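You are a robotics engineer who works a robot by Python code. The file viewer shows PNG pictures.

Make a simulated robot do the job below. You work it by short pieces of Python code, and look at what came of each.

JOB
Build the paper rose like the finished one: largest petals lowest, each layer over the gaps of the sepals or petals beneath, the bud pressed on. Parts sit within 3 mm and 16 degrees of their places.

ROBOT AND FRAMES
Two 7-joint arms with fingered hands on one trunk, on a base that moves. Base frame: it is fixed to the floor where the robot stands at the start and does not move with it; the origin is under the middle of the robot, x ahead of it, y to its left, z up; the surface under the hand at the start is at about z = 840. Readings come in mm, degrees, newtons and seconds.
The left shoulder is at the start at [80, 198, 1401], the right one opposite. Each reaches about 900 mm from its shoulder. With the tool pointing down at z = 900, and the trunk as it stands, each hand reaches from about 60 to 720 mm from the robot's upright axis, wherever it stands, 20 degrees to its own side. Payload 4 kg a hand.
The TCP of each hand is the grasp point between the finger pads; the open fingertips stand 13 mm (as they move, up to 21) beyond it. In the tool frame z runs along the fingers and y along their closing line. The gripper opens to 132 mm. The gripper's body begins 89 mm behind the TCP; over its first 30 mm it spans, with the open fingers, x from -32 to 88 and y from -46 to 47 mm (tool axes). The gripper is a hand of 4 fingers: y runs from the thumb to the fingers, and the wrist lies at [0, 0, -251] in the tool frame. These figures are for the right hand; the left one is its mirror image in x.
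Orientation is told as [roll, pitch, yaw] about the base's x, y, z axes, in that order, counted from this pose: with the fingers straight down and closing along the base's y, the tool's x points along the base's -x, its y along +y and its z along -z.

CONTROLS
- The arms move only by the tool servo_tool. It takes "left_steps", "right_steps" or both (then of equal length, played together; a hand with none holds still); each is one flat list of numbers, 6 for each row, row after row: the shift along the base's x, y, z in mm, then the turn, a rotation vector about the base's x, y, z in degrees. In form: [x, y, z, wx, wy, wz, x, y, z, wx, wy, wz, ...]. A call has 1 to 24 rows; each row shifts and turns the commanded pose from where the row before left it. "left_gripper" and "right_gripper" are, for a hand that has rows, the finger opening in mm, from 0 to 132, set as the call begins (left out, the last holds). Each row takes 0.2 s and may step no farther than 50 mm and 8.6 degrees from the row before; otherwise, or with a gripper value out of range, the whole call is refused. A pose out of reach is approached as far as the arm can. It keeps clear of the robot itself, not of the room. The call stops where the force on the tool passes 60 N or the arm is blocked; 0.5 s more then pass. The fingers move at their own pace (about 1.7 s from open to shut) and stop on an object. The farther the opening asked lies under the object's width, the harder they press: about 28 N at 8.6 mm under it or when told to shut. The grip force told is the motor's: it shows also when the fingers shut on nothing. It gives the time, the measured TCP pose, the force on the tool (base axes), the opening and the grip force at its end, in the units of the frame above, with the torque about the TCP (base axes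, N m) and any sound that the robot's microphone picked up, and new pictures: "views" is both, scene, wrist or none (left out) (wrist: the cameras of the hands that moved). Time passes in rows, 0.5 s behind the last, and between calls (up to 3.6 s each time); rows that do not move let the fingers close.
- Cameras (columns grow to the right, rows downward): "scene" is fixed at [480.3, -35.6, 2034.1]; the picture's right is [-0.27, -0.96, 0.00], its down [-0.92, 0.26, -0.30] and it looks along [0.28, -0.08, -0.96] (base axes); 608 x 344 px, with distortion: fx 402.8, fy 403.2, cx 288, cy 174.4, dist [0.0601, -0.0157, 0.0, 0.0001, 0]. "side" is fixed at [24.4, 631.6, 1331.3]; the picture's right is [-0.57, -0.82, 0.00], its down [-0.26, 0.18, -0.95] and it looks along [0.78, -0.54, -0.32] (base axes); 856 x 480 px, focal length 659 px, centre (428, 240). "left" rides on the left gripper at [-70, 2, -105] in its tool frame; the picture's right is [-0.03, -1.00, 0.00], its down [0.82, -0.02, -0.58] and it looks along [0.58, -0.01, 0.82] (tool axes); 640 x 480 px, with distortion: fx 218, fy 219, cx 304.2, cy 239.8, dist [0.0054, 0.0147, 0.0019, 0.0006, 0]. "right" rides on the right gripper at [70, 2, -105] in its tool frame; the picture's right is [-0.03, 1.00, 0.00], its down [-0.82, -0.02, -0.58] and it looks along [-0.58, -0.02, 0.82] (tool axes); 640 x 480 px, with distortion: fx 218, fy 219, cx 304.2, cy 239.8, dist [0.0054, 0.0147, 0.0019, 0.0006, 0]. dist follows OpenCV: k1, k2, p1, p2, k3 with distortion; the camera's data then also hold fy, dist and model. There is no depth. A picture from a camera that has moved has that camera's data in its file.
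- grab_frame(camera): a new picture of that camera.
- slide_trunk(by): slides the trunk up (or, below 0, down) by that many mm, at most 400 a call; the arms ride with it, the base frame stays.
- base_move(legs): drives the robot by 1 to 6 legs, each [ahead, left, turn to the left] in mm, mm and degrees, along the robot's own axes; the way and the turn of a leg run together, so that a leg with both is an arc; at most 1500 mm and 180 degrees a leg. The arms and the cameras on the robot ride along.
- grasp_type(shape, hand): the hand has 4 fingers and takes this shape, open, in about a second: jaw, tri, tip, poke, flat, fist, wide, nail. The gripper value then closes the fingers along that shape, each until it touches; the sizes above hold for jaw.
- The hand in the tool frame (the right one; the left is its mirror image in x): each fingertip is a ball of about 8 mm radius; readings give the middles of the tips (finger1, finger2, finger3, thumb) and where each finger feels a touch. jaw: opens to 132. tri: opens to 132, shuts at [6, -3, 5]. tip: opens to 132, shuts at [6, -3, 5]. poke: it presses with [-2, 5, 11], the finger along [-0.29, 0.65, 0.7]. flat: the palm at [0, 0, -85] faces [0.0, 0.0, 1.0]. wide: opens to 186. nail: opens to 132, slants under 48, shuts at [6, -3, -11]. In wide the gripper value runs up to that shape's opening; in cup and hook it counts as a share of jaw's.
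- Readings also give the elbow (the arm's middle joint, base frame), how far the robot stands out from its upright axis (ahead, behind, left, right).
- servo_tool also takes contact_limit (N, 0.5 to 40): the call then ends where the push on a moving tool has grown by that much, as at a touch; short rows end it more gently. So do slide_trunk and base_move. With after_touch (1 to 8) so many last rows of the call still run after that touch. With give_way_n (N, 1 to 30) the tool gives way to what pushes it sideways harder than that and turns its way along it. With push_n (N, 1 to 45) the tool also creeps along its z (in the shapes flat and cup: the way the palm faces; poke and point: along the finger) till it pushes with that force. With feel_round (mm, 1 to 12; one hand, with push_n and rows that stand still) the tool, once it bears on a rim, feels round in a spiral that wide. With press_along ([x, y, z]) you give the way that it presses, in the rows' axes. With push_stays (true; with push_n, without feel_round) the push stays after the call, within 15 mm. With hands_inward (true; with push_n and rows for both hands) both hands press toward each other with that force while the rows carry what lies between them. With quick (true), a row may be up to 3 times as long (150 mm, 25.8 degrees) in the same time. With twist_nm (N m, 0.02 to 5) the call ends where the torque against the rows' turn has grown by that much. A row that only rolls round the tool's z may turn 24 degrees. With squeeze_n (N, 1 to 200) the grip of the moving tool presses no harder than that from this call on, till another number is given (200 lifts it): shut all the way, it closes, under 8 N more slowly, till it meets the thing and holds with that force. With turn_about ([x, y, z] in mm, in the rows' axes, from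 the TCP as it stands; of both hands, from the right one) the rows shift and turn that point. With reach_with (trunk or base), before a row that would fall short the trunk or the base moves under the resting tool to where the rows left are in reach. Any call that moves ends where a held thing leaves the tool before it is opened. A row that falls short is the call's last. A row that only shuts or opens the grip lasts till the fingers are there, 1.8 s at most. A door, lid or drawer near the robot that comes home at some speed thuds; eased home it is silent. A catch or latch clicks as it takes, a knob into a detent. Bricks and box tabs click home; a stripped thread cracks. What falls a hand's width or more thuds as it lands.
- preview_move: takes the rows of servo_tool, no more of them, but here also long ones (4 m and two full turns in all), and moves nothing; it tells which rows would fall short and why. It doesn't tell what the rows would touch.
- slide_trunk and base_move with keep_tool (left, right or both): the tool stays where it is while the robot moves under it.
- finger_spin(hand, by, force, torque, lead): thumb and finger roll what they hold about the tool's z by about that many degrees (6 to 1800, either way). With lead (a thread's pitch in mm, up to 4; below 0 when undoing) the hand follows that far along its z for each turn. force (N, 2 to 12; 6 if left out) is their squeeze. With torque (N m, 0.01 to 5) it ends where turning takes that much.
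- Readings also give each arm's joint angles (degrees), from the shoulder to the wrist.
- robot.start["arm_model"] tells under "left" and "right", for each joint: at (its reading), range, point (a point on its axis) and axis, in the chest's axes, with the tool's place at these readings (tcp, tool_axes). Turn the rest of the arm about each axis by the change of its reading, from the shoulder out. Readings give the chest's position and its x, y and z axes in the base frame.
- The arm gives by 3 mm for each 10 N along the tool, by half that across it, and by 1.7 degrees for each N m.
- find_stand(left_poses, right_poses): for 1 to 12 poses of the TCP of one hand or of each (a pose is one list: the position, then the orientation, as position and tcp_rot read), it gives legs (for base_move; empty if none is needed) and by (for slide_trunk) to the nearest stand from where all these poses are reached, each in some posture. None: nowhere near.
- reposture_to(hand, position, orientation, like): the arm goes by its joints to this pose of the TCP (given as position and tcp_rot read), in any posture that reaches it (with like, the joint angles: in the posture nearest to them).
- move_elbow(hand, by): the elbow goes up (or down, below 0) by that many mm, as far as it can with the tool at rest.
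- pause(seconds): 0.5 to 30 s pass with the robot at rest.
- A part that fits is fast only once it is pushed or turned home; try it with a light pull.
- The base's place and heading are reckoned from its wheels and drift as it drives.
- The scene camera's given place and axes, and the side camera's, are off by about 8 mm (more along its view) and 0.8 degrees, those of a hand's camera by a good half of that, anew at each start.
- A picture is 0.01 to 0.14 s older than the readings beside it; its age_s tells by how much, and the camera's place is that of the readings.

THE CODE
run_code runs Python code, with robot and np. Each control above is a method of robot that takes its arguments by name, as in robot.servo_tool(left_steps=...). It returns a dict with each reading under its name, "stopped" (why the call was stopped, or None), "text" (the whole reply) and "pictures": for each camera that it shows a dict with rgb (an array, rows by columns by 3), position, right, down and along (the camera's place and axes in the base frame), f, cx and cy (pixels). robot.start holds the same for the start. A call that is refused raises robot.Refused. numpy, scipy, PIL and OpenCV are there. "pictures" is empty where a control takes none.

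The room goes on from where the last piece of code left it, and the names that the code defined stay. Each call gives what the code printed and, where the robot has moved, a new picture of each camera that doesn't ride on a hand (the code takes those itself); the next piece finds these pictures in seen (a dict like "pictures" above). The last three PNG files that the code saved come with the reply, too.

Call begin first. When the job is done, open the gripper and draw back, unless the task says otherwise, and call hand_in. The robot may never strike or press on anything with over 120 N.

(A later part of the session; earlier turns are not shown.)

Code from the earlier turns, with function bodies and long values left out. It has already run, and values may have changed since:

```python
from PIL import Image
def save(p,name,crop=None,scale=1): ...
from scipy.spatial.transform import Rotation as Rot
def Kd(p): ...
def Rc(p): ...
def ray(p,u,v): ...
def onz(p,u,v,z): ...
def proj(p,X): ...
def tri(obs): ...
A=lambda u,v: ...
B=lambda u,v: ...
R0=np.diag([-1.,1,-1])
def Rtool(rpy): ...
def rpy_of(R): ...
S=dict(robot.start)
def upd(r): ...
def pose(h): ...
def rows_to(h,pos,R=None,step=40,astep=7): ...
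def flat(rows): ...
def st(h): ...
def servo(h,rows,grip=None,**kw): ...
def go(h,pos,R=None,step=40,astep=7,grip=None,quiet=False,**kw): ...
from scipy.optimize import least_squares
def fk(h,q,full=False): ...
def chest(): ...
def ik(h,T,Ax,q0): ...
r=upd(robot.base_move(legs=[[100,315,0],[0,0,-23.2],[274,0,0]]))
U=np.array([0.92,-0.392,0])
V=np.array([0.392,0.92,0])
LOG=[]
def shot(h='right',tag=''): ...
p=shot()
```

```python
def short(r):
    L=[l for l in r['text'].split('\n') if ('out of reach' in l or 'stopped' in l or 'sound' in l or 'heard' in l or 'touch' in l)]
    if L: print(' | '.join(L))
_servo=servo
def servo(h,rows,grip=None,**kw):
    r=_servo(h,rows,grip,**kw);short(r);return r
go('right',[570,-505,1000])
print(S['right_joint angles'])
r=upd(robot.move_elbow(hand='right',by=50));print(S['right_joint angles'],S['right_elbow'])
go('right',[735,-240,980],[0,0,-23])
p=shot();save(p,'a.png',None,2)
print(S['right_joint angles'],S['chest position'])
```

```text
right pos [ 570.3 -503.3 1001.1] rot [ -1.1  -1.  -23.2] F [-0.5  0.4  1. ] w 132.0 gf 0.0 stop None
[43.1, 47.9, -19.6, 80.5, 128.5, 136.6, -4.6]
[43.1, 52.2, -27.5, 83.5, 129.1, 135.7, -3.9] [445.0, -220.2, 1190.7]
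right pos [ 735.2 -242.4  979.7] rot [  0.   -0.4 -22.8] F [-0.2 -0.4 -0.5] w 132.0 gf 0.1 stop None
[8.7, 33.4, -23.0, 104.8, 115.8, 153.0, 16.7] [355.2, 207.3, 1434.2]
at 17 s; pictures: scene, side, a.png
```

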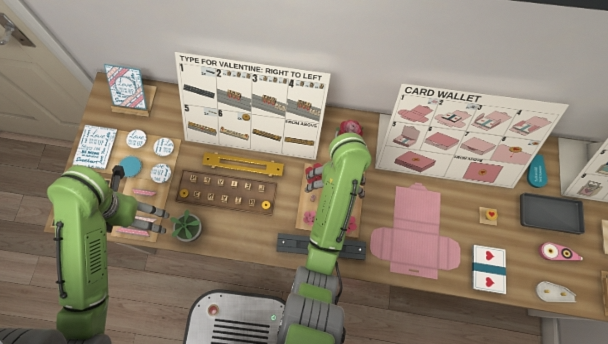

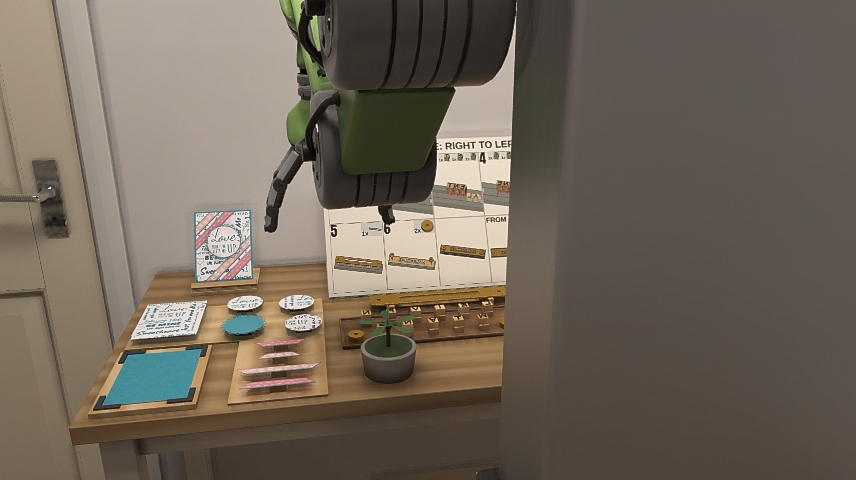

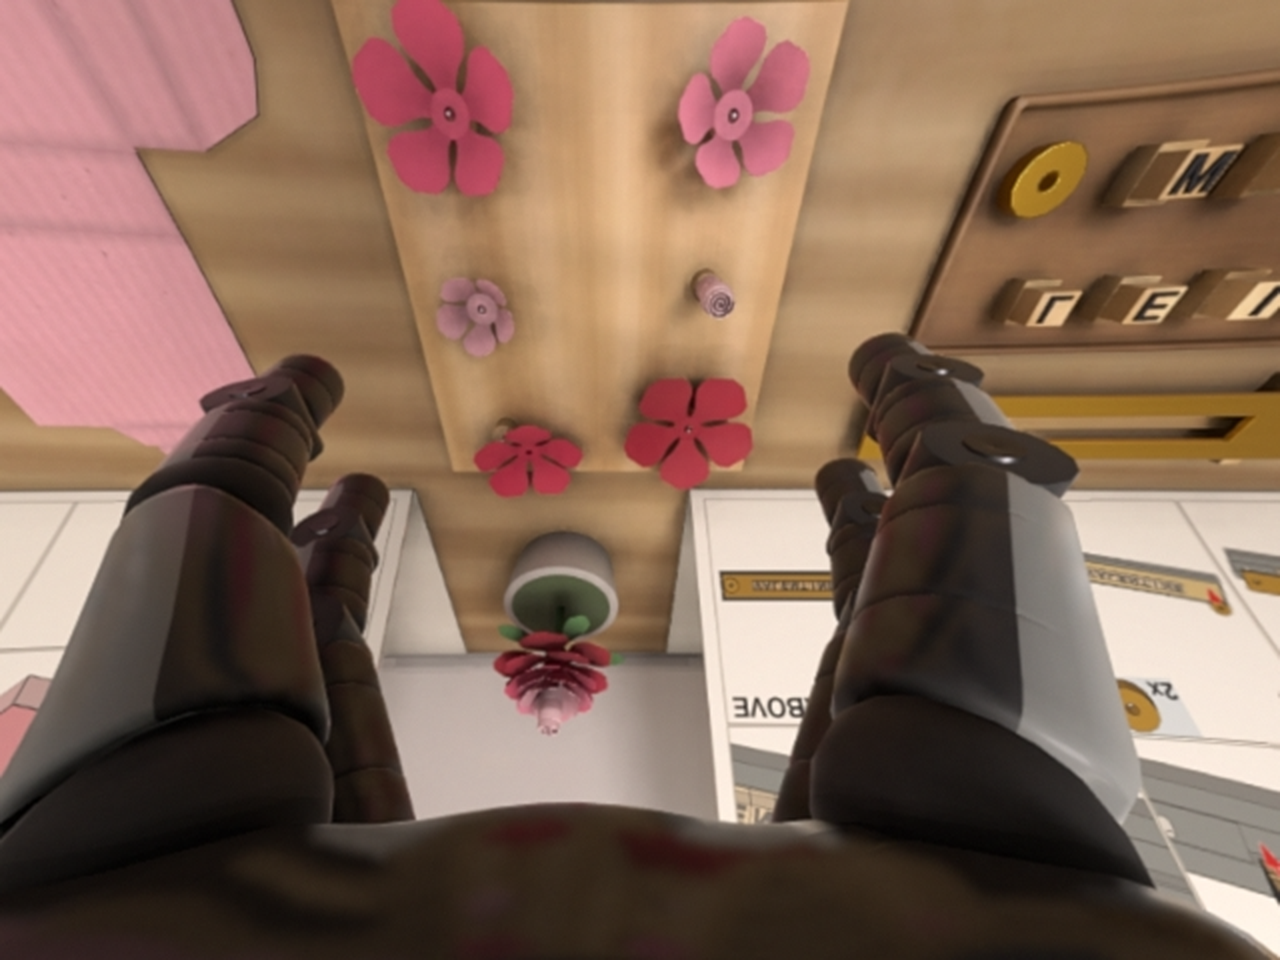

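```python
r=upd(robot.move_elbow(hand='right',by=-25));print(S['right_joint angles'],S['right_elbow'])
p0=LOG[-1]
for n,(u,v) in dict(L3=(449,114),L4=(734,115),L5=(481,309),L1=(688,429),L2=(528,452),peg=(503,428),bud=(716,300)).items(): print(n,onz(p0,u/2,v/2,862))
for n,(u,v) in dict(po1=(692,490),po2=(415,490),pot=(560,533)).items(): x=onz(p0,u/2,v/2,840);print(n,x,x@U,x@V)
go('right',[690,-222,925],[0,0,-23]);p1=shot();save(p1,'a.png',None,2)
go('right',[770,-255,925],[0,0,-23]);p2=shot();save(p2,'b.png',None,2)
print(S['right_joint angles'],S['chest position'])
```

```text
[8.7, 33.4, -23.0, 104.8, 115.7, 153.1, 16.7] [484.4, -87.2, 1133.2]
L3 [ 632.9 -264.8  862. ]
L4 [ 678.6 -164.3  862. ]
L5 [ 698.2 -294.6  862. ]
L1 [ 803.1 -223.6  862. ]
L2 [ 778.5 -315.5  862. ]
peg [ 758.5 -320.3  862. ]
bud [ 741.4 -189.2  862. ]
po1 [ 863.4 -237.1  840. ] 887.2447448126097 120.2820650980928
po2 [ 783.5 -413.   840. ] 882.7401182980543 -72.76881510606724
pot [ 861. -340.  840.] 925.4236839505184 24.704407718124134
right pos [ 689.5 -221.3  924.6] rot [  0.    0.1 -23.3] F [ 0.5 -0.6 -1. ] w 132.0 gf 0.1 stop None
right pos [ 771.3 -256.1  925.7] rot [  0.    0.3 -22.8] F [0.3 0.1 0.8] w 132.0 gf 0.0 stop None
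[7.7, 37.1, -20.5, 85.6, 134.0, 128.3, 36.1] [355.7, 208.4, 1433.7]
at 20 s; pictures: scene, side, a.png, b.png
```

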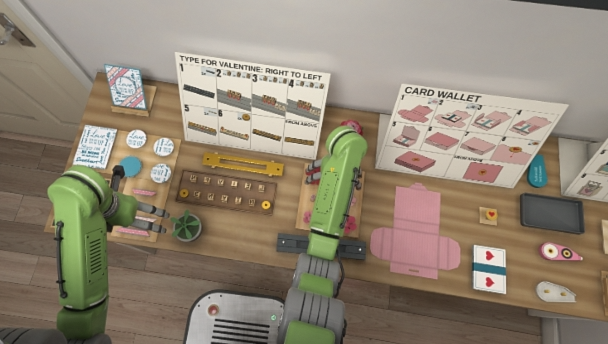

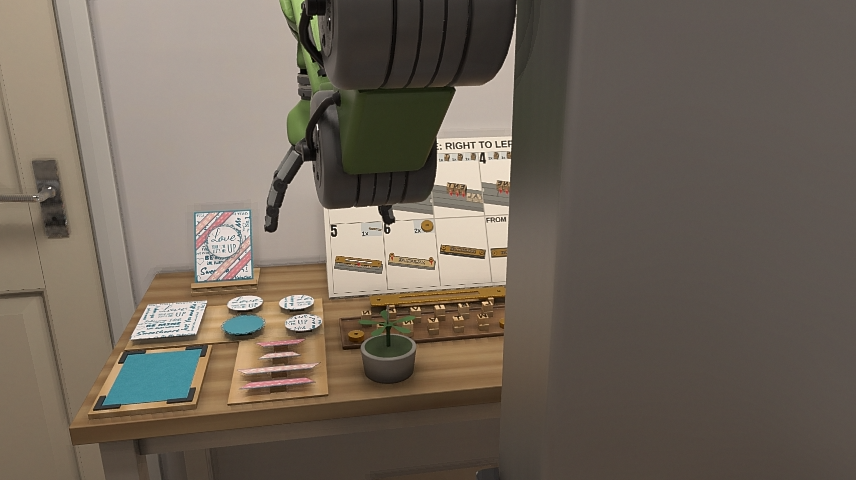

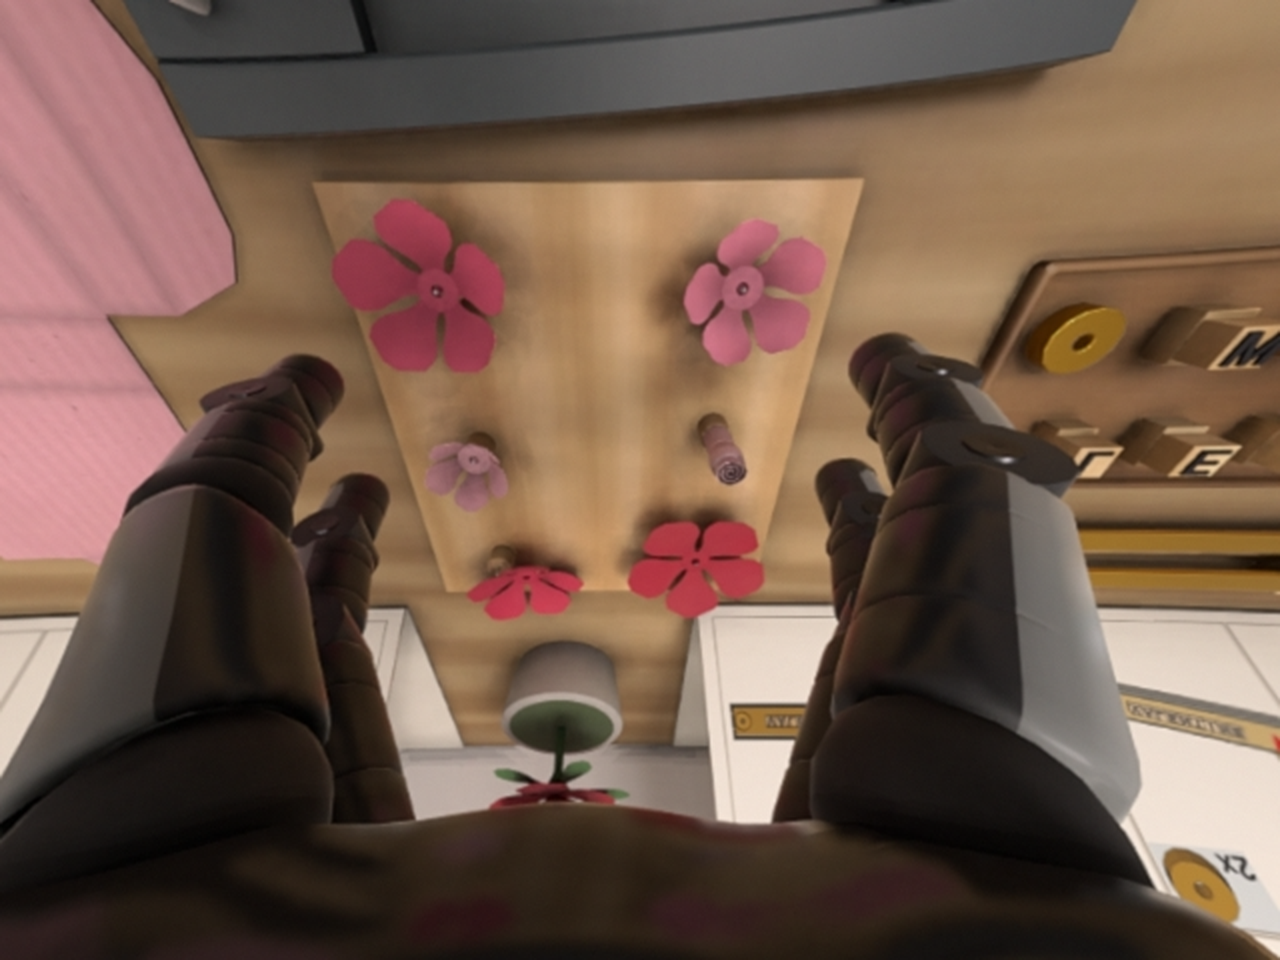

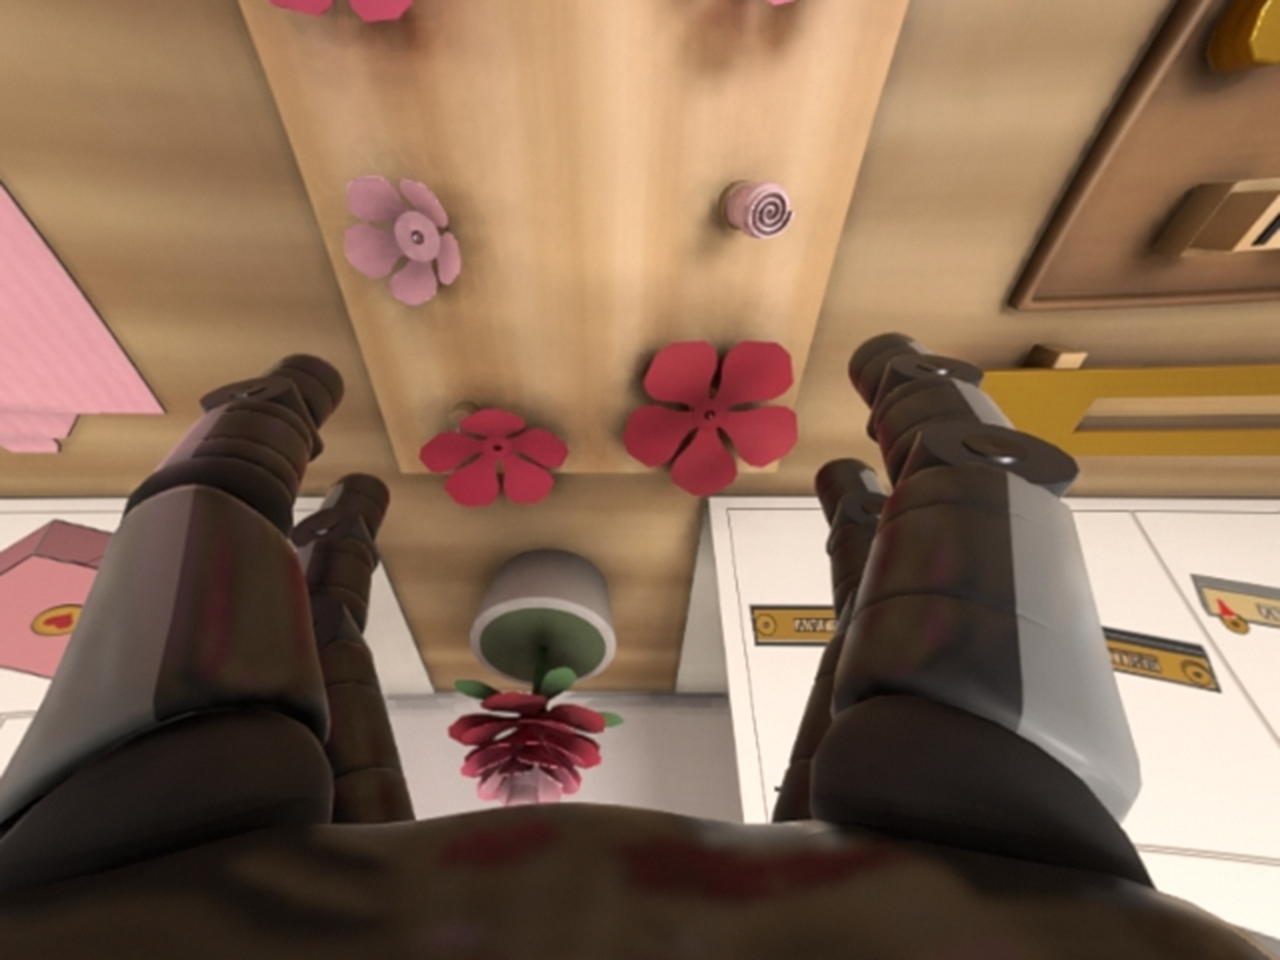

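```python
F={'L3':[(449,114),(437,292),None],'L4':[(734,115),(743,289),None],'L5':[(481,309),(474,460),(417,237)],'L1':[(688,429),(696,561),(711,415)],'L2':[(528,452),(527,578),(498,447)],'bud':[(720,304),(731,471),(770,212)],
'knob':[(1048,180),(1083,342),None],'tc1':[(453,471),(448,590),(401,472)],'tc2':[(843,1),(863,178),None],'po':[(692,490),(700,604),(705,498)],'mb':[(549,730),None,None]}
for n,l in F.items():
    o=[(p,a[0]/2,a[1]/2) for p,a in zip((p0,p1,p2),l) if a]
    if len(o)>1: print(n,*tri(o))
def mosaic(items,name,cols=3,size=420):
    W=Image.new('RGB',(cols*size,((len(items)+cols-1)//cols)*size))
    for i,(p,c,hw) in enumerate(items):
        im=Image.fromarray(p['rgb'] if isinstance(p,dict) else p).crop((int(c[0]-hw),int(c[1]-hw),int(c[0]-hw)+2*hw,int(c[1]-hw)+2*hw)).resize((size,size),Image.BICUBIC)
        W.paste(im,((i%cols)*size,(i//cols)*size))
    W.save(name)
mosaic([(p1,(212,145),50),(p1,(375,145),50),(p2,(203,120),50),(p2,(355,208),50),(p2,(248,225),50),(p2,(268,365),50)],'a.png')
```

```text
L3 [ 633.5 -264.   864.1] [0.4, 0.4]
L4 [ 678.6 -164.1  863.5] [0.6, 0.6]
L5 [ 697.5 -292.1  866.8] [0.8, 0.8, 0.4]
L1 [ 801.4 -222.3  864.4] [1.2, 1.1, 0.5]
L2 [ 780.1 -315.8  858.5] [1.2, 1.2, 0.5]
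bud [ 734.5 -190.3  888.8] [1.2, 1.0, 0.7]
knob [754.7 -50.8 858.5] [1.0, 1.0]
tc1 [ 775.9 -370.7  851. ] [1.0, 1.4, 0.8]
tc2 [ 665.7 -117.3  849.9] [1.5, 1.5]
po [ 859.6 -236.6  844.4] [0.2, 2.4, 2.4]
at 20 s; pictures: a.png
```

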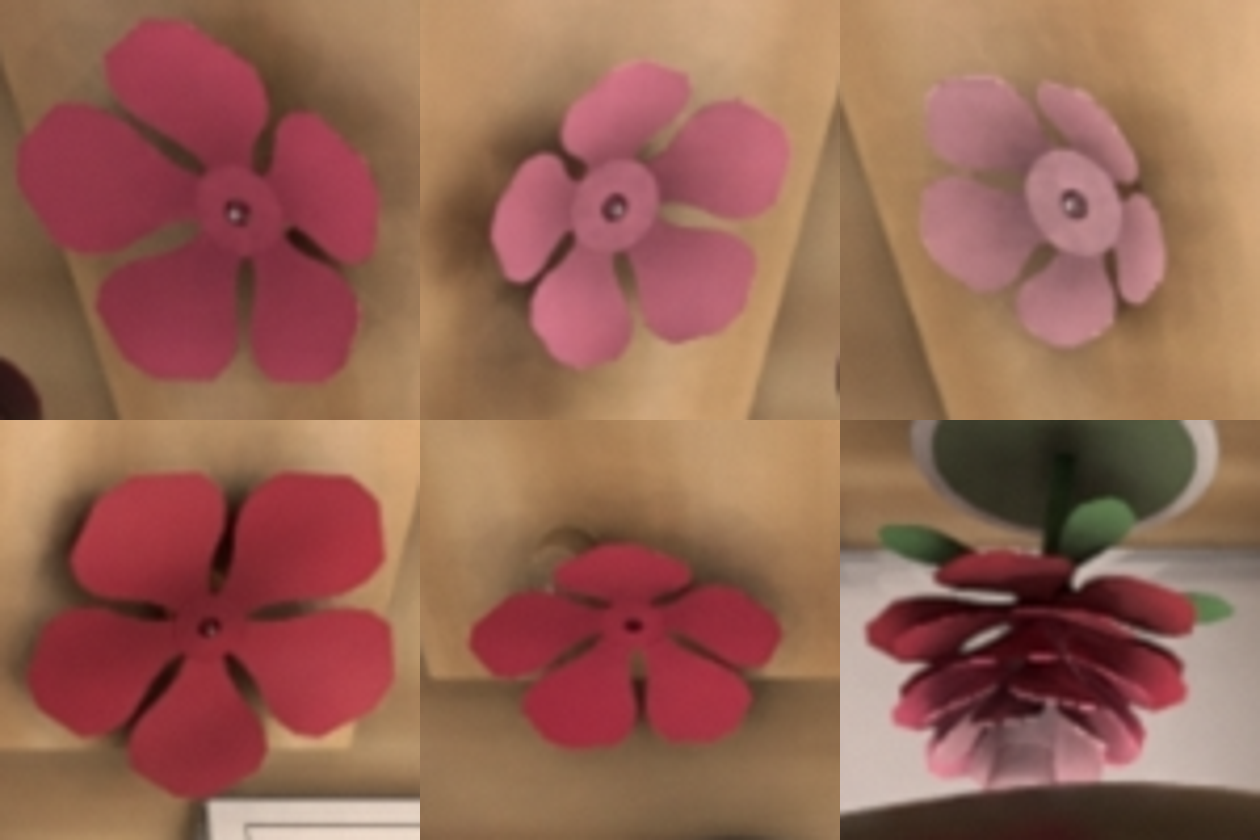

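```python
go('right',[700,-200,960],[0,0,-23])
ims=[]
for sh in('jaw','tri','tip'):
    upd(robot.grasp_type(shape=sh,hand='right'))
    for w in(100,70,50,30,12):
        servo('right',[[0]*6],grip=w); upd(robot.pause(seconds=0.5))
        print(sh,w,S['right_grip_width'],S['right_fingertips'])
        if w in(70,30): ims.append((shot(),(310,230),170))
mosaic(ims,'a.png')
```

```text
right pos [ 700.4 -198.1  960.8] rot [ -0.2  -0.5 -22.8] F [-0.5  0.  -0.1] w 132.0 gf 0.1 stop None
jaw 100 98.6 [[18.1, 57.8, 6.3], [-18.2, 57.2, 5.3], [-17.8, -57.9, 5.9], [18.1, -58.0, 5.2]]
jaw 70 69.9 [[18.5, 42.9, 4.6], [-18.0, 42.7, 5.3], [-19.1, -42.6, 4.1], [17.8, -44.2, 4.0]]
jaw 50 49.0 [[17.5, 33.5, 5.7], [-18.2, 33.0, 5.9], [-18.2, -33.2, 6.1], [18.5, -32.7, 4.4]]
jaw 30 29.8 [[17.3, 22.8, 5.2], [-18.1, 22.9, 3.9], [-17.9, -23.3, 5.7], [18.1, -22.5, 5.2]]
jaw 12 11.8 [[18.0, 14.2, 4.7], [-18.2, 12.5, 5.3], [-18.3, -12.8, 5.0], [18.3, -14.9, 4.4]]
tri 100 98.2 [[17.6, 58.0, 5.0], [-17.2, 58.4, 5.1], [-18.6, -57.7, 5.2], [18.5, -58.4, 5.5]]
tri 70 70.3 [[18.2, 42.2, 4.7], [-17.2, 42.9, 4.4], [-18.3, -42.7, 4.8], [17.5, -43.1, 4.9]]
tri 50 49.8 [[17.7, 32.6, 5.3], [-18.7, 32.6, 5.6], [-18.0, -32.1, 4.8], [18.3, -33.2, 4.7]]
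tri 30 29.0 [[18.0, 22.6, 5.5], [-17.5, 23.0, 5.1], [-18.8, -22.8, 4.8], [18.2, -23.4, 5.4]]
tri 12 12.1 [[17.9, 14.0, 4.5], [-18.0, 14.2, 5.3], [-17.5, -14.0, 5.3], [17.9, -14.6, 4.8]]
tip 100 99.9 [[18.1, 57.4, 4.8], [-18.1, 57.9, 5.4], [-18.4, -58.6, 4.5], [17.8, -57.8, 5.3]]
tip 70 69.3 [[17.8, 42.5, 5.5], [-17.6, 41.4, 5.0], [-17.6, -42.0, 5.3], [17.7, -43.2, 5.0]]
tip 50 50.4 [[17.8, 32.9, 5.2], [-17.7, 32.9, 5.2], [-18.1, -33.1, 5.6], [17.7, -33.4, 4.8]]
tip 30 29.8 [[17.9, 22.6, 5.1], [-17.4, 23.0, 5.0], [-18.3, -23.5, 4.7], [17.7, -23.3, 4.7]]
tip 12 12.0 [[18.6, 13.1, 4.6], [-17.8, 13.8, 5.4], [-18.5, -13.6, 4.8], [17.9, -13.9, 5.1]]
at 53 s; pictures: scene, side, a.png
```

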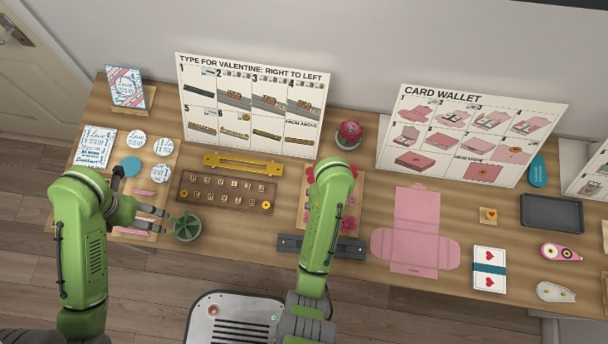

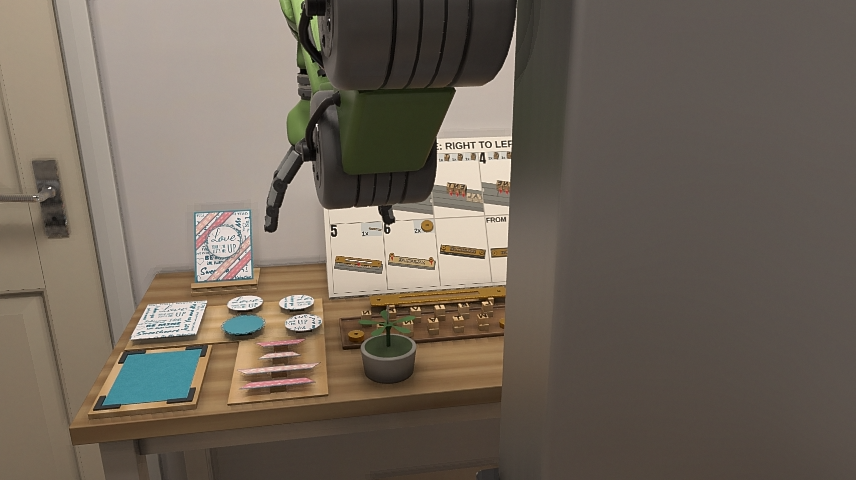

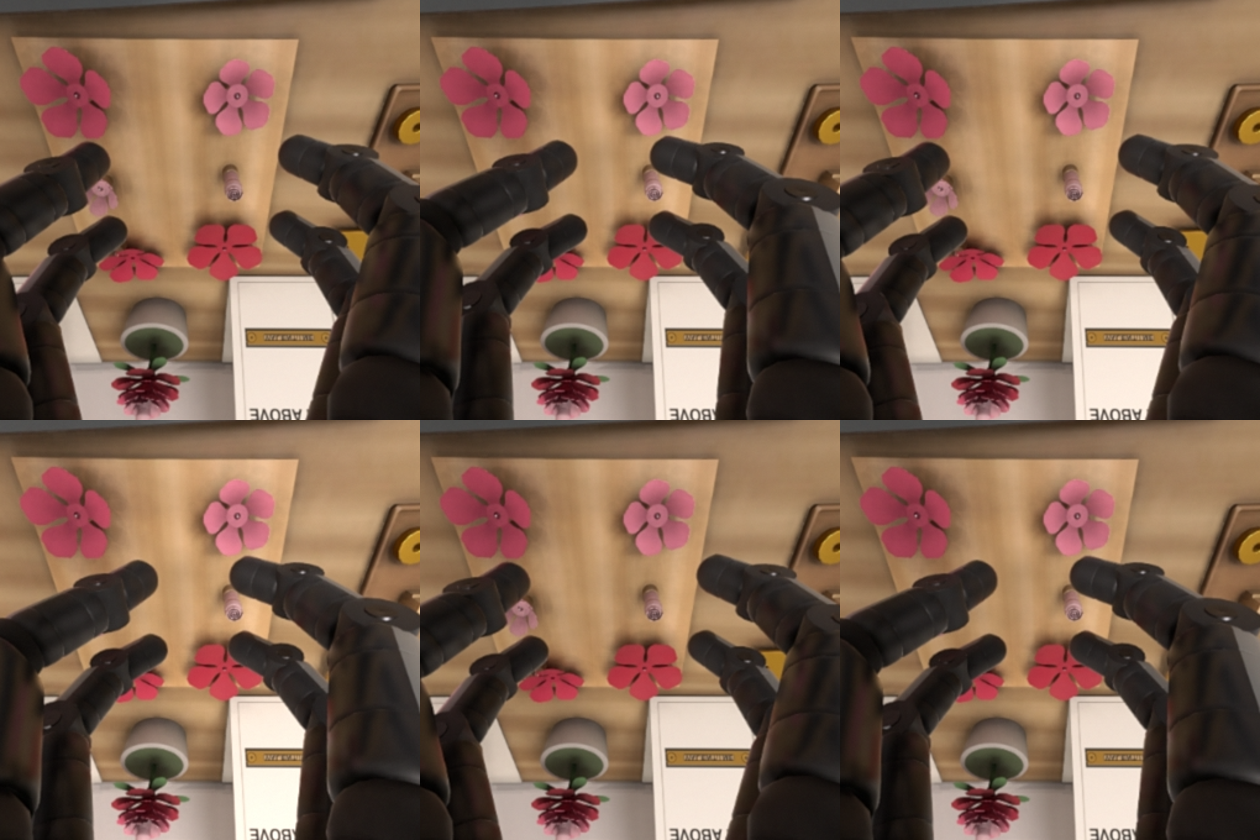

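```python
upd(robot.grasp_type(shape='nail',hand='right'))
for w in(60,40,20):
    servo('right',[[0]*6],grip=w); print('nail',w,S['right_grip_width'],S['right_fingertips'])
upd(robot.grasp_type(shape='jaw',hand='right'))
servo('right',[[0]*6],grip=132)
CAL=[p0,p1,p2]
for pos,rpy in [((690,-220,945),(0,0,20)),((700,-200,945),(0,0,67)),((700,-230,950),(0,0,110)),((690,-230,950),(0,0,157)),((680,-170,960),(0,0,67)),((690,-150,960),(0,0,-23)),((700,-220,945),(0,0,-68)),((720,-240,945),(0,0,-113))]:
    go('right',pos,rpy,step=25); upd(robot.pause(seconds=0.5)); CAL.append(shot()); print(S['right_joint angles'])
W=Image.new('RGB',(1920,1440))
for i,p in enumerate(CAL[2:]): W.paste(Image.fromarray(p['rgb']),((i%3)*640,(i//3)*480))
W.save('a.png')
```

```text
nail 60 59.7 [[17.5, 32.6, -3.4], [-18.3, 32.6, -2.2], [-18.5, -33.1, -3.6], [18.3, -34.5, -1.6]]
nail 40 39.2 [[17.4, 26.7, -10.5], [-18.1, 26.8, -10.7], [-17.8, -27.2, -10.6], [18.0, -28.4, -11.7]]
nail 20 19.0 [[17.7, 16.6, -10.4], [-18.2, 17.6, -11.2], [-18.7, -16.9, -10.8], [17.5, -17.1, -11.1]]
right pos [ 690.2 -220.5  945.1] rot [ 0.4 -0.1 20.1] F [-0.4  0.   0. ] w 132.1 gf 0.0 stop None
[9.5, 21.8, -18.9, 110.0, 119.5, 148.8, -23.2]
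right pos [ 700.2 -199.5  942.6] rot [ 0.2  0.3 67.2] F [ 1.   0.5 -0.6] w 132.1 gf 0.0 stop None
[5.9, 21.4, -18.9, 110.4, 119.1, 148.5, -66.7]
right pos [ 699.5 -230.9  950.3] rot [ -0.3  -0.2 110.1] F [ 0.8 -0.3  0.5] w 132.1 gf 0.0 stop None
[10.0, 24.3, -19.1, 108.0, 119.5, 148.8, -113.7]
right pos [ 689.8 -229.8  951.2] rot [  0.2  -0.1 156.9] F [ 0.5 -0.3 -0.1] w 132.1 gf 0.0 stop None
[10.4, 23.6, -19.9, 110.0, 117.4, 150.7, -162.9]
right pos [ 681.3 -169.9  960. ] rot [-0.3  0.4 67. ] F [ 0.5 -0.1  0.4] w 132.1 gf 0.1 stop None
[3.2, 14.6, -13.3, 116.2, 108.1, 161.0, -75.1]
right pos [ 690.6 -151.   961.8] rot [ -0.3   0.  -23. ] F [-0.1 -0.4 -0.7] w 132.1 gf 0.1 stop None
[0.1, 13.2, -10.5, 114.8, 107.6, 161.6, 17.6]
right pos [ 699.5 -218.8  944.3] rot [  0.4   0.  -68. ] F [0.3 0.5 0.2] w 132.1 gf 0.1 stop None
[8.6, 19.1, -11.3, 104.7, 121.0, 146.9, 67.0]
right pos [ 721.8 -240.6  945.4] rot [  -0.2    0.1 -113.1] F [-0.3 -0.5  0.9] w 132.1 gf 0.1 stop None
[9.4, 23.9, -10.8, 97.4, 123.3, 143.5, 114.2]
at 81 s; pictures: scene, side, a.png
```

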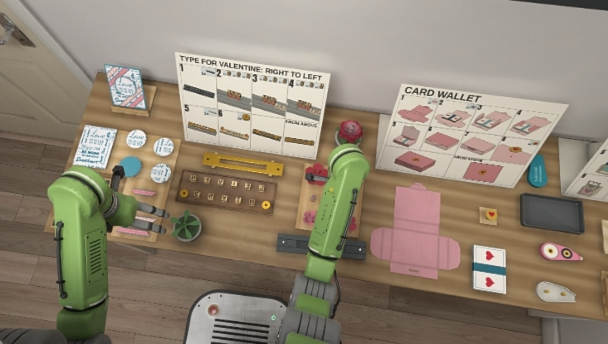

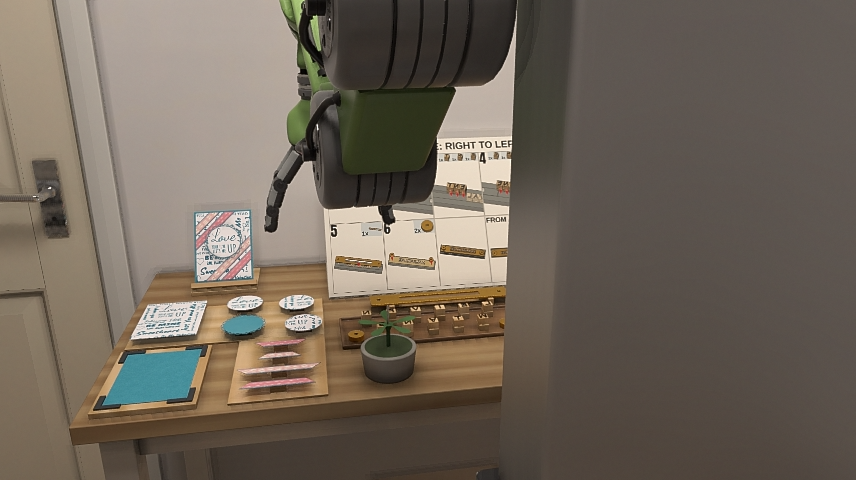

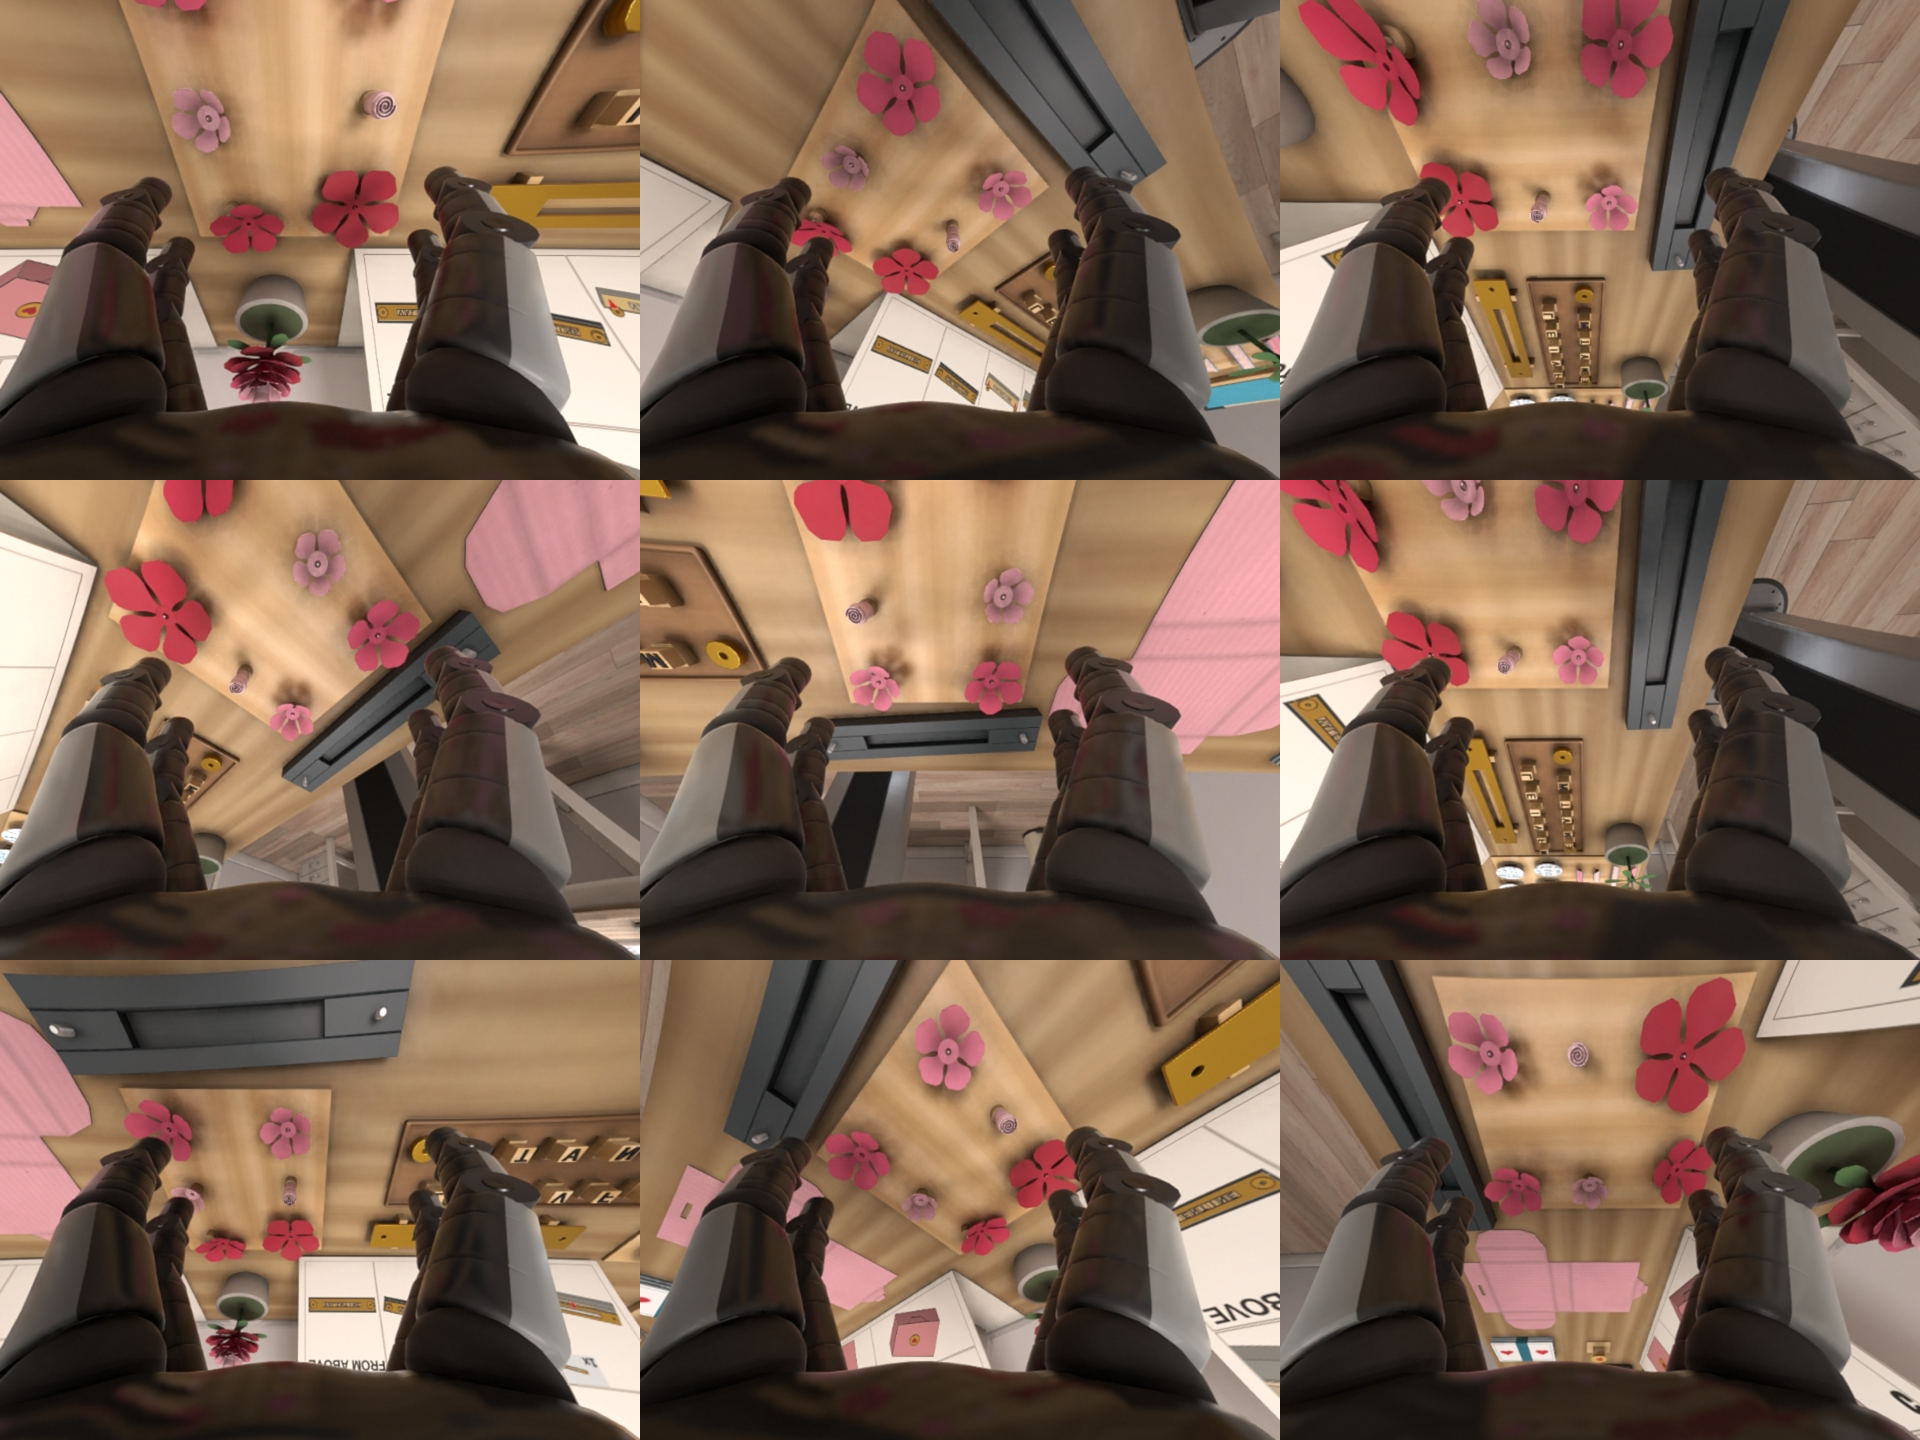

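```python
from PIL import ImageDraw
from scipy import ndimage as ndi
X0=dict(L1=[801.4,-222.3,864.4],L2=[780.1,-315.8,858.5],L3=[633.5,-264,864],L4=[678.6,-164.1,863.5],L5=[697.5,-292.1,866.8])
def findhole(p,c,rad=7):
    im=p['rgb'].astype(float);g=im[...,0]
    x0,y0=int(round(c[0])),int(round(c[1]))
    if not(15<x0<625 and 15<y0<400): return None
    sub=g[y0-14:y0+15,x0-14:x0+15]
    op=ndi.grey_opening(sub,size=(3,3))
    bh=ndi.grey_closing(op,size=(9,9))-op
    red=(im[...,0]-im[...,1])[y0-14:y0+15,x0-14:x0+15]
    s=ndi.gaussian_filter(bh,1.3)
    yy,xx=np.mgrid[-14:15,-14:15]
    s2=s*np.exp(-(xx**2+yy**2)/(2*rad**2))
    j,i=np.unravel_index(s2.argmax(),s.shape)
    m=((xx-(i-14))**2+(yy-(j-14))**2<=16)*np.maximum(bh-0.3*bh[j,i],0)
    if m.sum()<=0: return None
    return np.array([x0+(m*xx).sum()/m.sum(),y0+(m*yy).sum()/m.sum()])
OBS={}
W=Image.new('RGB',(11*170,5*170));D=ImageDraw.Draw(W)
for i,p in enumerate(CAL):
    for j,(n,X) in enumerate(X0.items()):
        c=proj(p,X)[0];h=findhole(p,c,5)
        if h is None: continue
        OBS[i,n]=h
        x0,y0=int(c[0])-17,int(c[1])-17
        W.paste(Image.fromarray(p['rgb']).crop((x0,y0,x0+34,y0+34)).resize((170,170),Image.BICUBIC),(i*170,j*170))
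        a=(h-[x0,y0]+.5)*5+[i*170,j*170];D.ellipse([a[0]-2,a[1]-2,a[0]+2,a[1]+2],fill=(0,255,0));D.text((i*170+2,j*170+2),f'{i} {n}')
W.save('a.png')
```

```text
at 81 s; pictures: a.png
```

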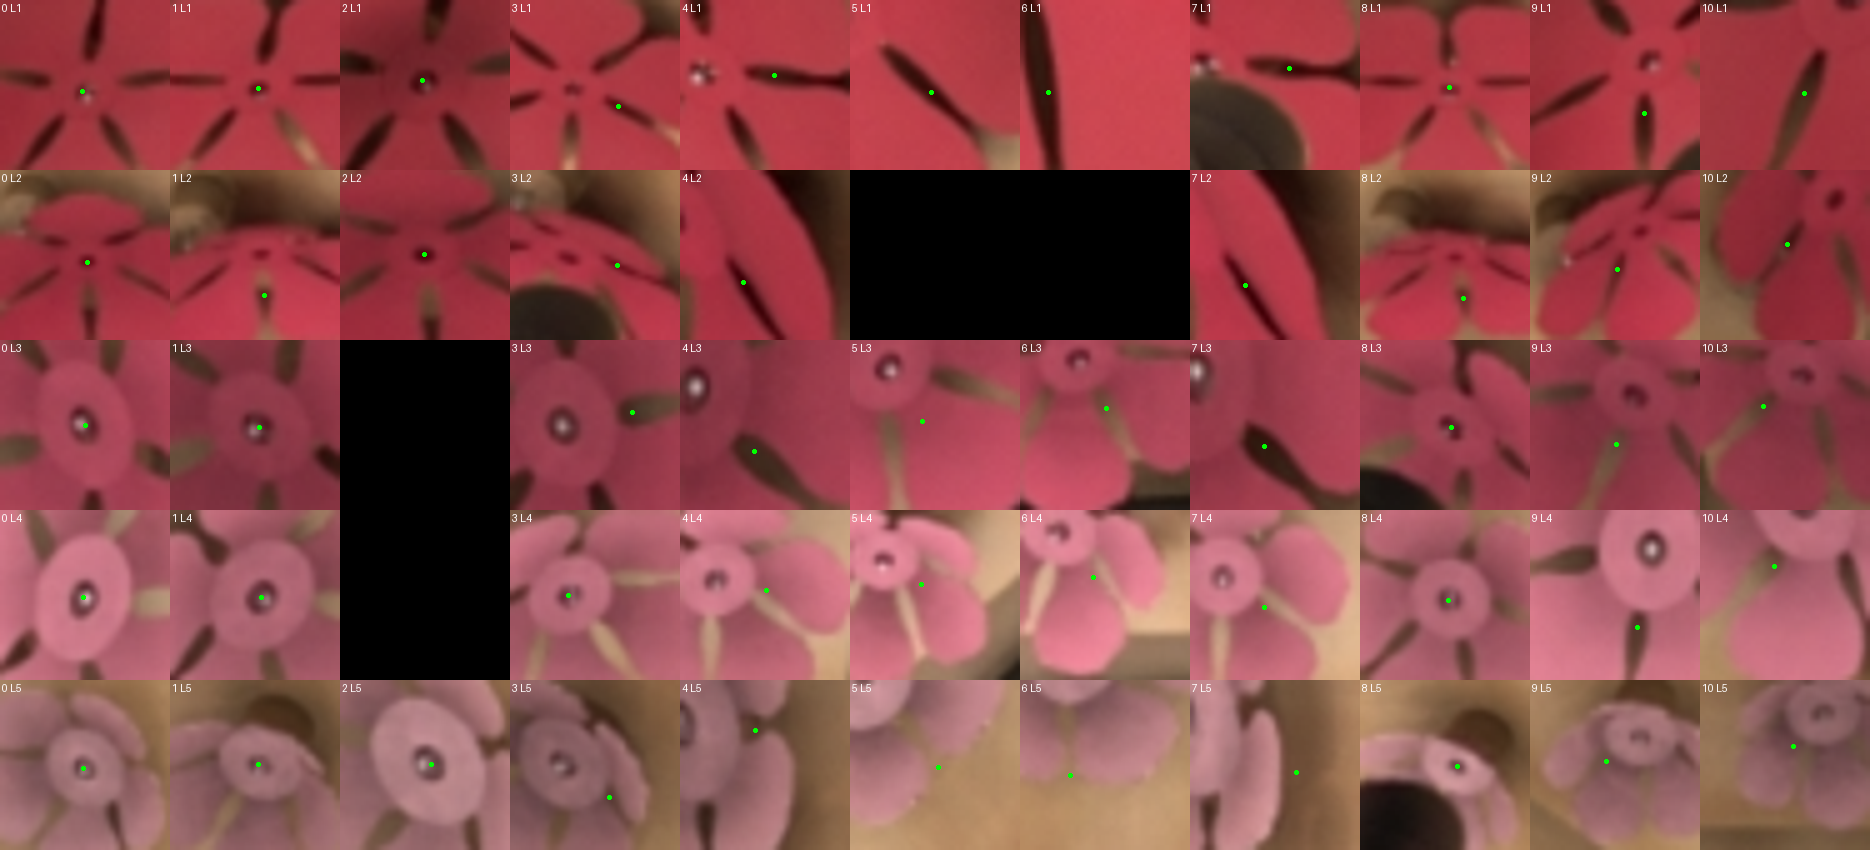

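```python
man=dict(L1={0:(84,94),1:(259,89),2:(424,82),3:(573,90),4:(701,74),7:(1205,67),8:(1450,89),9:(1650,64)},
L2={0:(87,262),1:(262,254),2:(424,254),3:(568,258),8:(1456,257),9:(1641,231),10:(1834,200)},
L3={0:(84,425),1:(258,429),3:(563,426),4:(696,386),5:(889,369),6:(1079,360),7:(1196,371),8:(1451,429),9:(1635,395),10:(1802,375)},
L4={0:(84,598),1:(262,598),3:(570,595),4:(716,580),5:(884,560),6:(1058,532),7:(1222,577),8:(1450,599),9:(1651,549)},
L5={0:(84,768),1:(259,765),2:(429,764),3:(562,765),8:(1457,766),9:(1640,737),10:(1824,712)})
OBS={}
for j,(n,X) in enumerate(X0.items()):
    for i,a in man[n].items():
        c=proj(CAL[i],X)[0];x0,y0=int(c[0])-17,int(c[1])-17
        OBS[i,n]=(np.array(a)+.5-[i*170,j*170])/5-.5+[x0,y0]
CORR={'right':np.zeros(6),'left':np.zeros(6)}
def cc(p,c=None):
    if c is None: c=CORR.get(p.get('h'),np.zeros(6))
    q=dict(p);R=Rc(p);u,_,vt=np.linalg.svd(R);R=u@vt
    R2=R@Rot.from_rotvec(c[3:6],degrees=True).as_matrix()
    q['position']=p['position']+R@c[:3];q['right'],q['down'],q['along']=R2.T;q['h']='done'
    return q
def BA(views,obs,X0,c0):
    names=list(X0)
    def f(x):
        cams=[cc(p,x[:6]) for p in views];r=[]
        for (i,n),uv in obs.items():
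            k=names.index(n);r+=list(proj(cams[i],x[6+3*k:9+3*k])[0]-uv)
        return np.r_[r,x[:3]/8*.5,x[3:6]/.8*.5]
    s=least_squares(f,np.r_[c0,np.ravel([X0[n] for n in names])],loss='soft_l1')
    return s.x[:6],{n:s.x[6+3*k:9+3*k] for k,n in enumerate(names)},s.fun[:-6].reshape(-1,2),np.sqrt(np.diag(np.linalg.inv(s.jac.T@s.jac)))*.5
c,X1,res,sig=BA(CAL,OBS,X0,np.zeros(6))
print(np.round(c,2).tolist(),X1,res.std(),sig)
for i in range(11): print(i,[(n,np.round(r,1).tolist()) for (k,n),r in zip(OBS,res) if k==i])
```

```text
[2.74, 14.62, -7.6, -0.16, 0.01, 0.63] {'L1': array([ 809.6, -223.3,  879.4]), 'L2': array([ 791.3, -319.8,  866.9]), 'L3': array([ 641., -263.,  878.]), 'L4': array([ 687.2, -163.8,  878.2]), 'L5': array([ 705.8, -293.3,  877.6])} 0.6836516644045475 [0.6 4.9 7.1 0.2 0.1 0.1 0.7 0.3 8.7 0.6 0.7 8.6 0.2 0.3 8.5 0.2 0.3 8.6 0.3 0.5 8.6]
0 [('L1', [1.0, -1.1]), ('L2', [0.4, -0.3]), ('L3', [0.0, -1.3]), ('L4', [0.8, -1.3]), ('L5', [0.3, -0.5])]
1 [('L1', [-0.2, -0.5]), ('L2', [-0.3, -1.0]), ('L3', [0.3, -1.4]), ('L4', [0.2, -0.9]), ('L5', [0.3, -1.1])]
2 [('L1', [0.6, 0.4]), ('L2', [0.7, 1.1]), ('L5', [0.5, 1.2])]
3 [('L1', [0.2, 0.1]), ('L2', [-0.3, -0.2]), ('L3', [-0.2, 0.2]), ('L4', [-0.4, 0.5]), ('L5', [-0.1, -0.3])]
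4 [('L1', [-0.5, -0.6]), ('L3', [-1.6, -0.7]), ('L4', [-1.0, -0.5])]
5 [('L3', [-0.4, -0.1]), ('L4', [0.3, 0.1])]
6 [('L3', [0.7, -0.5]), ('L4', [0.8, -0.1])]
7 [('L1', [0.0, 0.0]), ('L3', [-0.2, 1.9]), ('L4', [-0.0, 0.4])]
8 [('L1', [-0.2, 0.5]), ('L2', [0.0, 0.1]), ('L3', [-0.2, -0.2]), ('L4', [0.2, 0.2]), ('L5', [-0.1, 0.2])]
9 [('L1', [-0.4, 0.2]), ('L2', [0.3, 0.7]), ('L3', [-0.0, 1.3]), ('L4', [0.4, 0.9]), ('L5', [0.2, 1.0])]
10 [('L2', [-0.7, 0.2]), ('L3', [-1.3, 0.8]), ('L5', [-1.4, 1.0])]
at 81 s; pictures: none, as the robot has not moved
```

```python
def Rt(yaw,pitch=0,roll=0):
    # pitch/roll about the yawed axes; pitch>0 swings the fingers back toward the camera side (camera looks more straight down)
    return (Rot.from_euler('z',yaw,degrees=True)*Rot.from_euler('y',pitch,degrees=True)*Rot.from_euler('x',roll,degrees=True)).as_matrix()@R0
for pos,a in [((700,-230,950),(-23,0,0)),((690,-225,940),(-23,20,0)),((720,-240,930),(-23,-20,0)),((720,-240,925),(-23,-35,0)),((700,-230,955),(-23,0,22)),((700,-230,955),(-23,0,-22)),((700,-230,950),(67,0,-20)),((700,-230,950),(67,-22,0))]:
    go('right',pos,Rt(*a),step=25); upd(robot.pause(seconds=0.5)); CAL.append(shot()); print(S['right_joint angles'])
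W=Image.new('RGB',(1920,1440))
for i,p in enumerate(CAL[11:]): W.paste(Image.fromarray(p['rgb']),((i%3)*640,(i//3)*480))
W.save('a.png')
```

```text
right pos [ 698.9 -230.8  948.1] rot [  0.3  -0.1 -23.4] F [-0.5 -0.3 -0.4] w 132.1 gf 0.0 stop None
[10.0, 16.9, -4.9, 100.8, 119.9, 148.2, 20.3]
right pos [ 689.3 -223.8  941.6] rot [  0.   20.1 -22.7] F [-1.   0.  -0.4] w 132.1 gf 0.0 stop None
[8.1, 14.9, 26.1, 57.6, 101.3, 165.1, 5.1]
right pos [ 721.1 -240.   927.8] rot [  0.3 -20.1 -22.9] F [ 0.  -0.8  0. ] w 132.1 gf 0.1 stop None
[11.9, -3.1, 12.1, 99.0, 150.3, 107.1, 44.6]
right pos [ 720.3 -239.9  926.2] rot [ -0.5 -34.6 -23.2] F [0.1 0.  0.5] w 132.1 gf 0.1 stop None
[13.5, -9.1, 3.6, 109.8, 163.5, 83.4, 52.4]
right pos [ 699.1 -230.9  954.3] rot [ 22.1  -0.2 -23. ] F [ 0.1 -0.3 -0.3] w 132.1 gf 0.0 stop None
[22.0, 11.7, 14.2, 81.8, 138.9, 152.2, 12.5]
right pos [ 699.9 -229.8  954.9] rot [-21.9  -0.1 -23.2] F [0.3 0.1 1.1] w 132.1 gf 0.1 stop None
[-3.1, 5.0, 16.9, 88.0, 102.1, 141.1, 30.7]
right pos [ 702.1 -229.3  952.5] rot [-20.2   0.   67.3] F [-0.1 -0.5 -0.1] w 132.1 gf 0.0 stop None
[12.1, -10.2, 20.1, 102.7, 147.0, 113.3, -48.8]
right pos [ 698.  -230.   950.3] rot [ -0.1 -22.   66.9] F [-0.7  0.   0.5] w 132.1 gf 0.0 stop None
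[21.9, 6.3, 24.4, 74.9, 142.2, 147.4, -74.5]
at 101 s; pictures: scene, side, a.png
```

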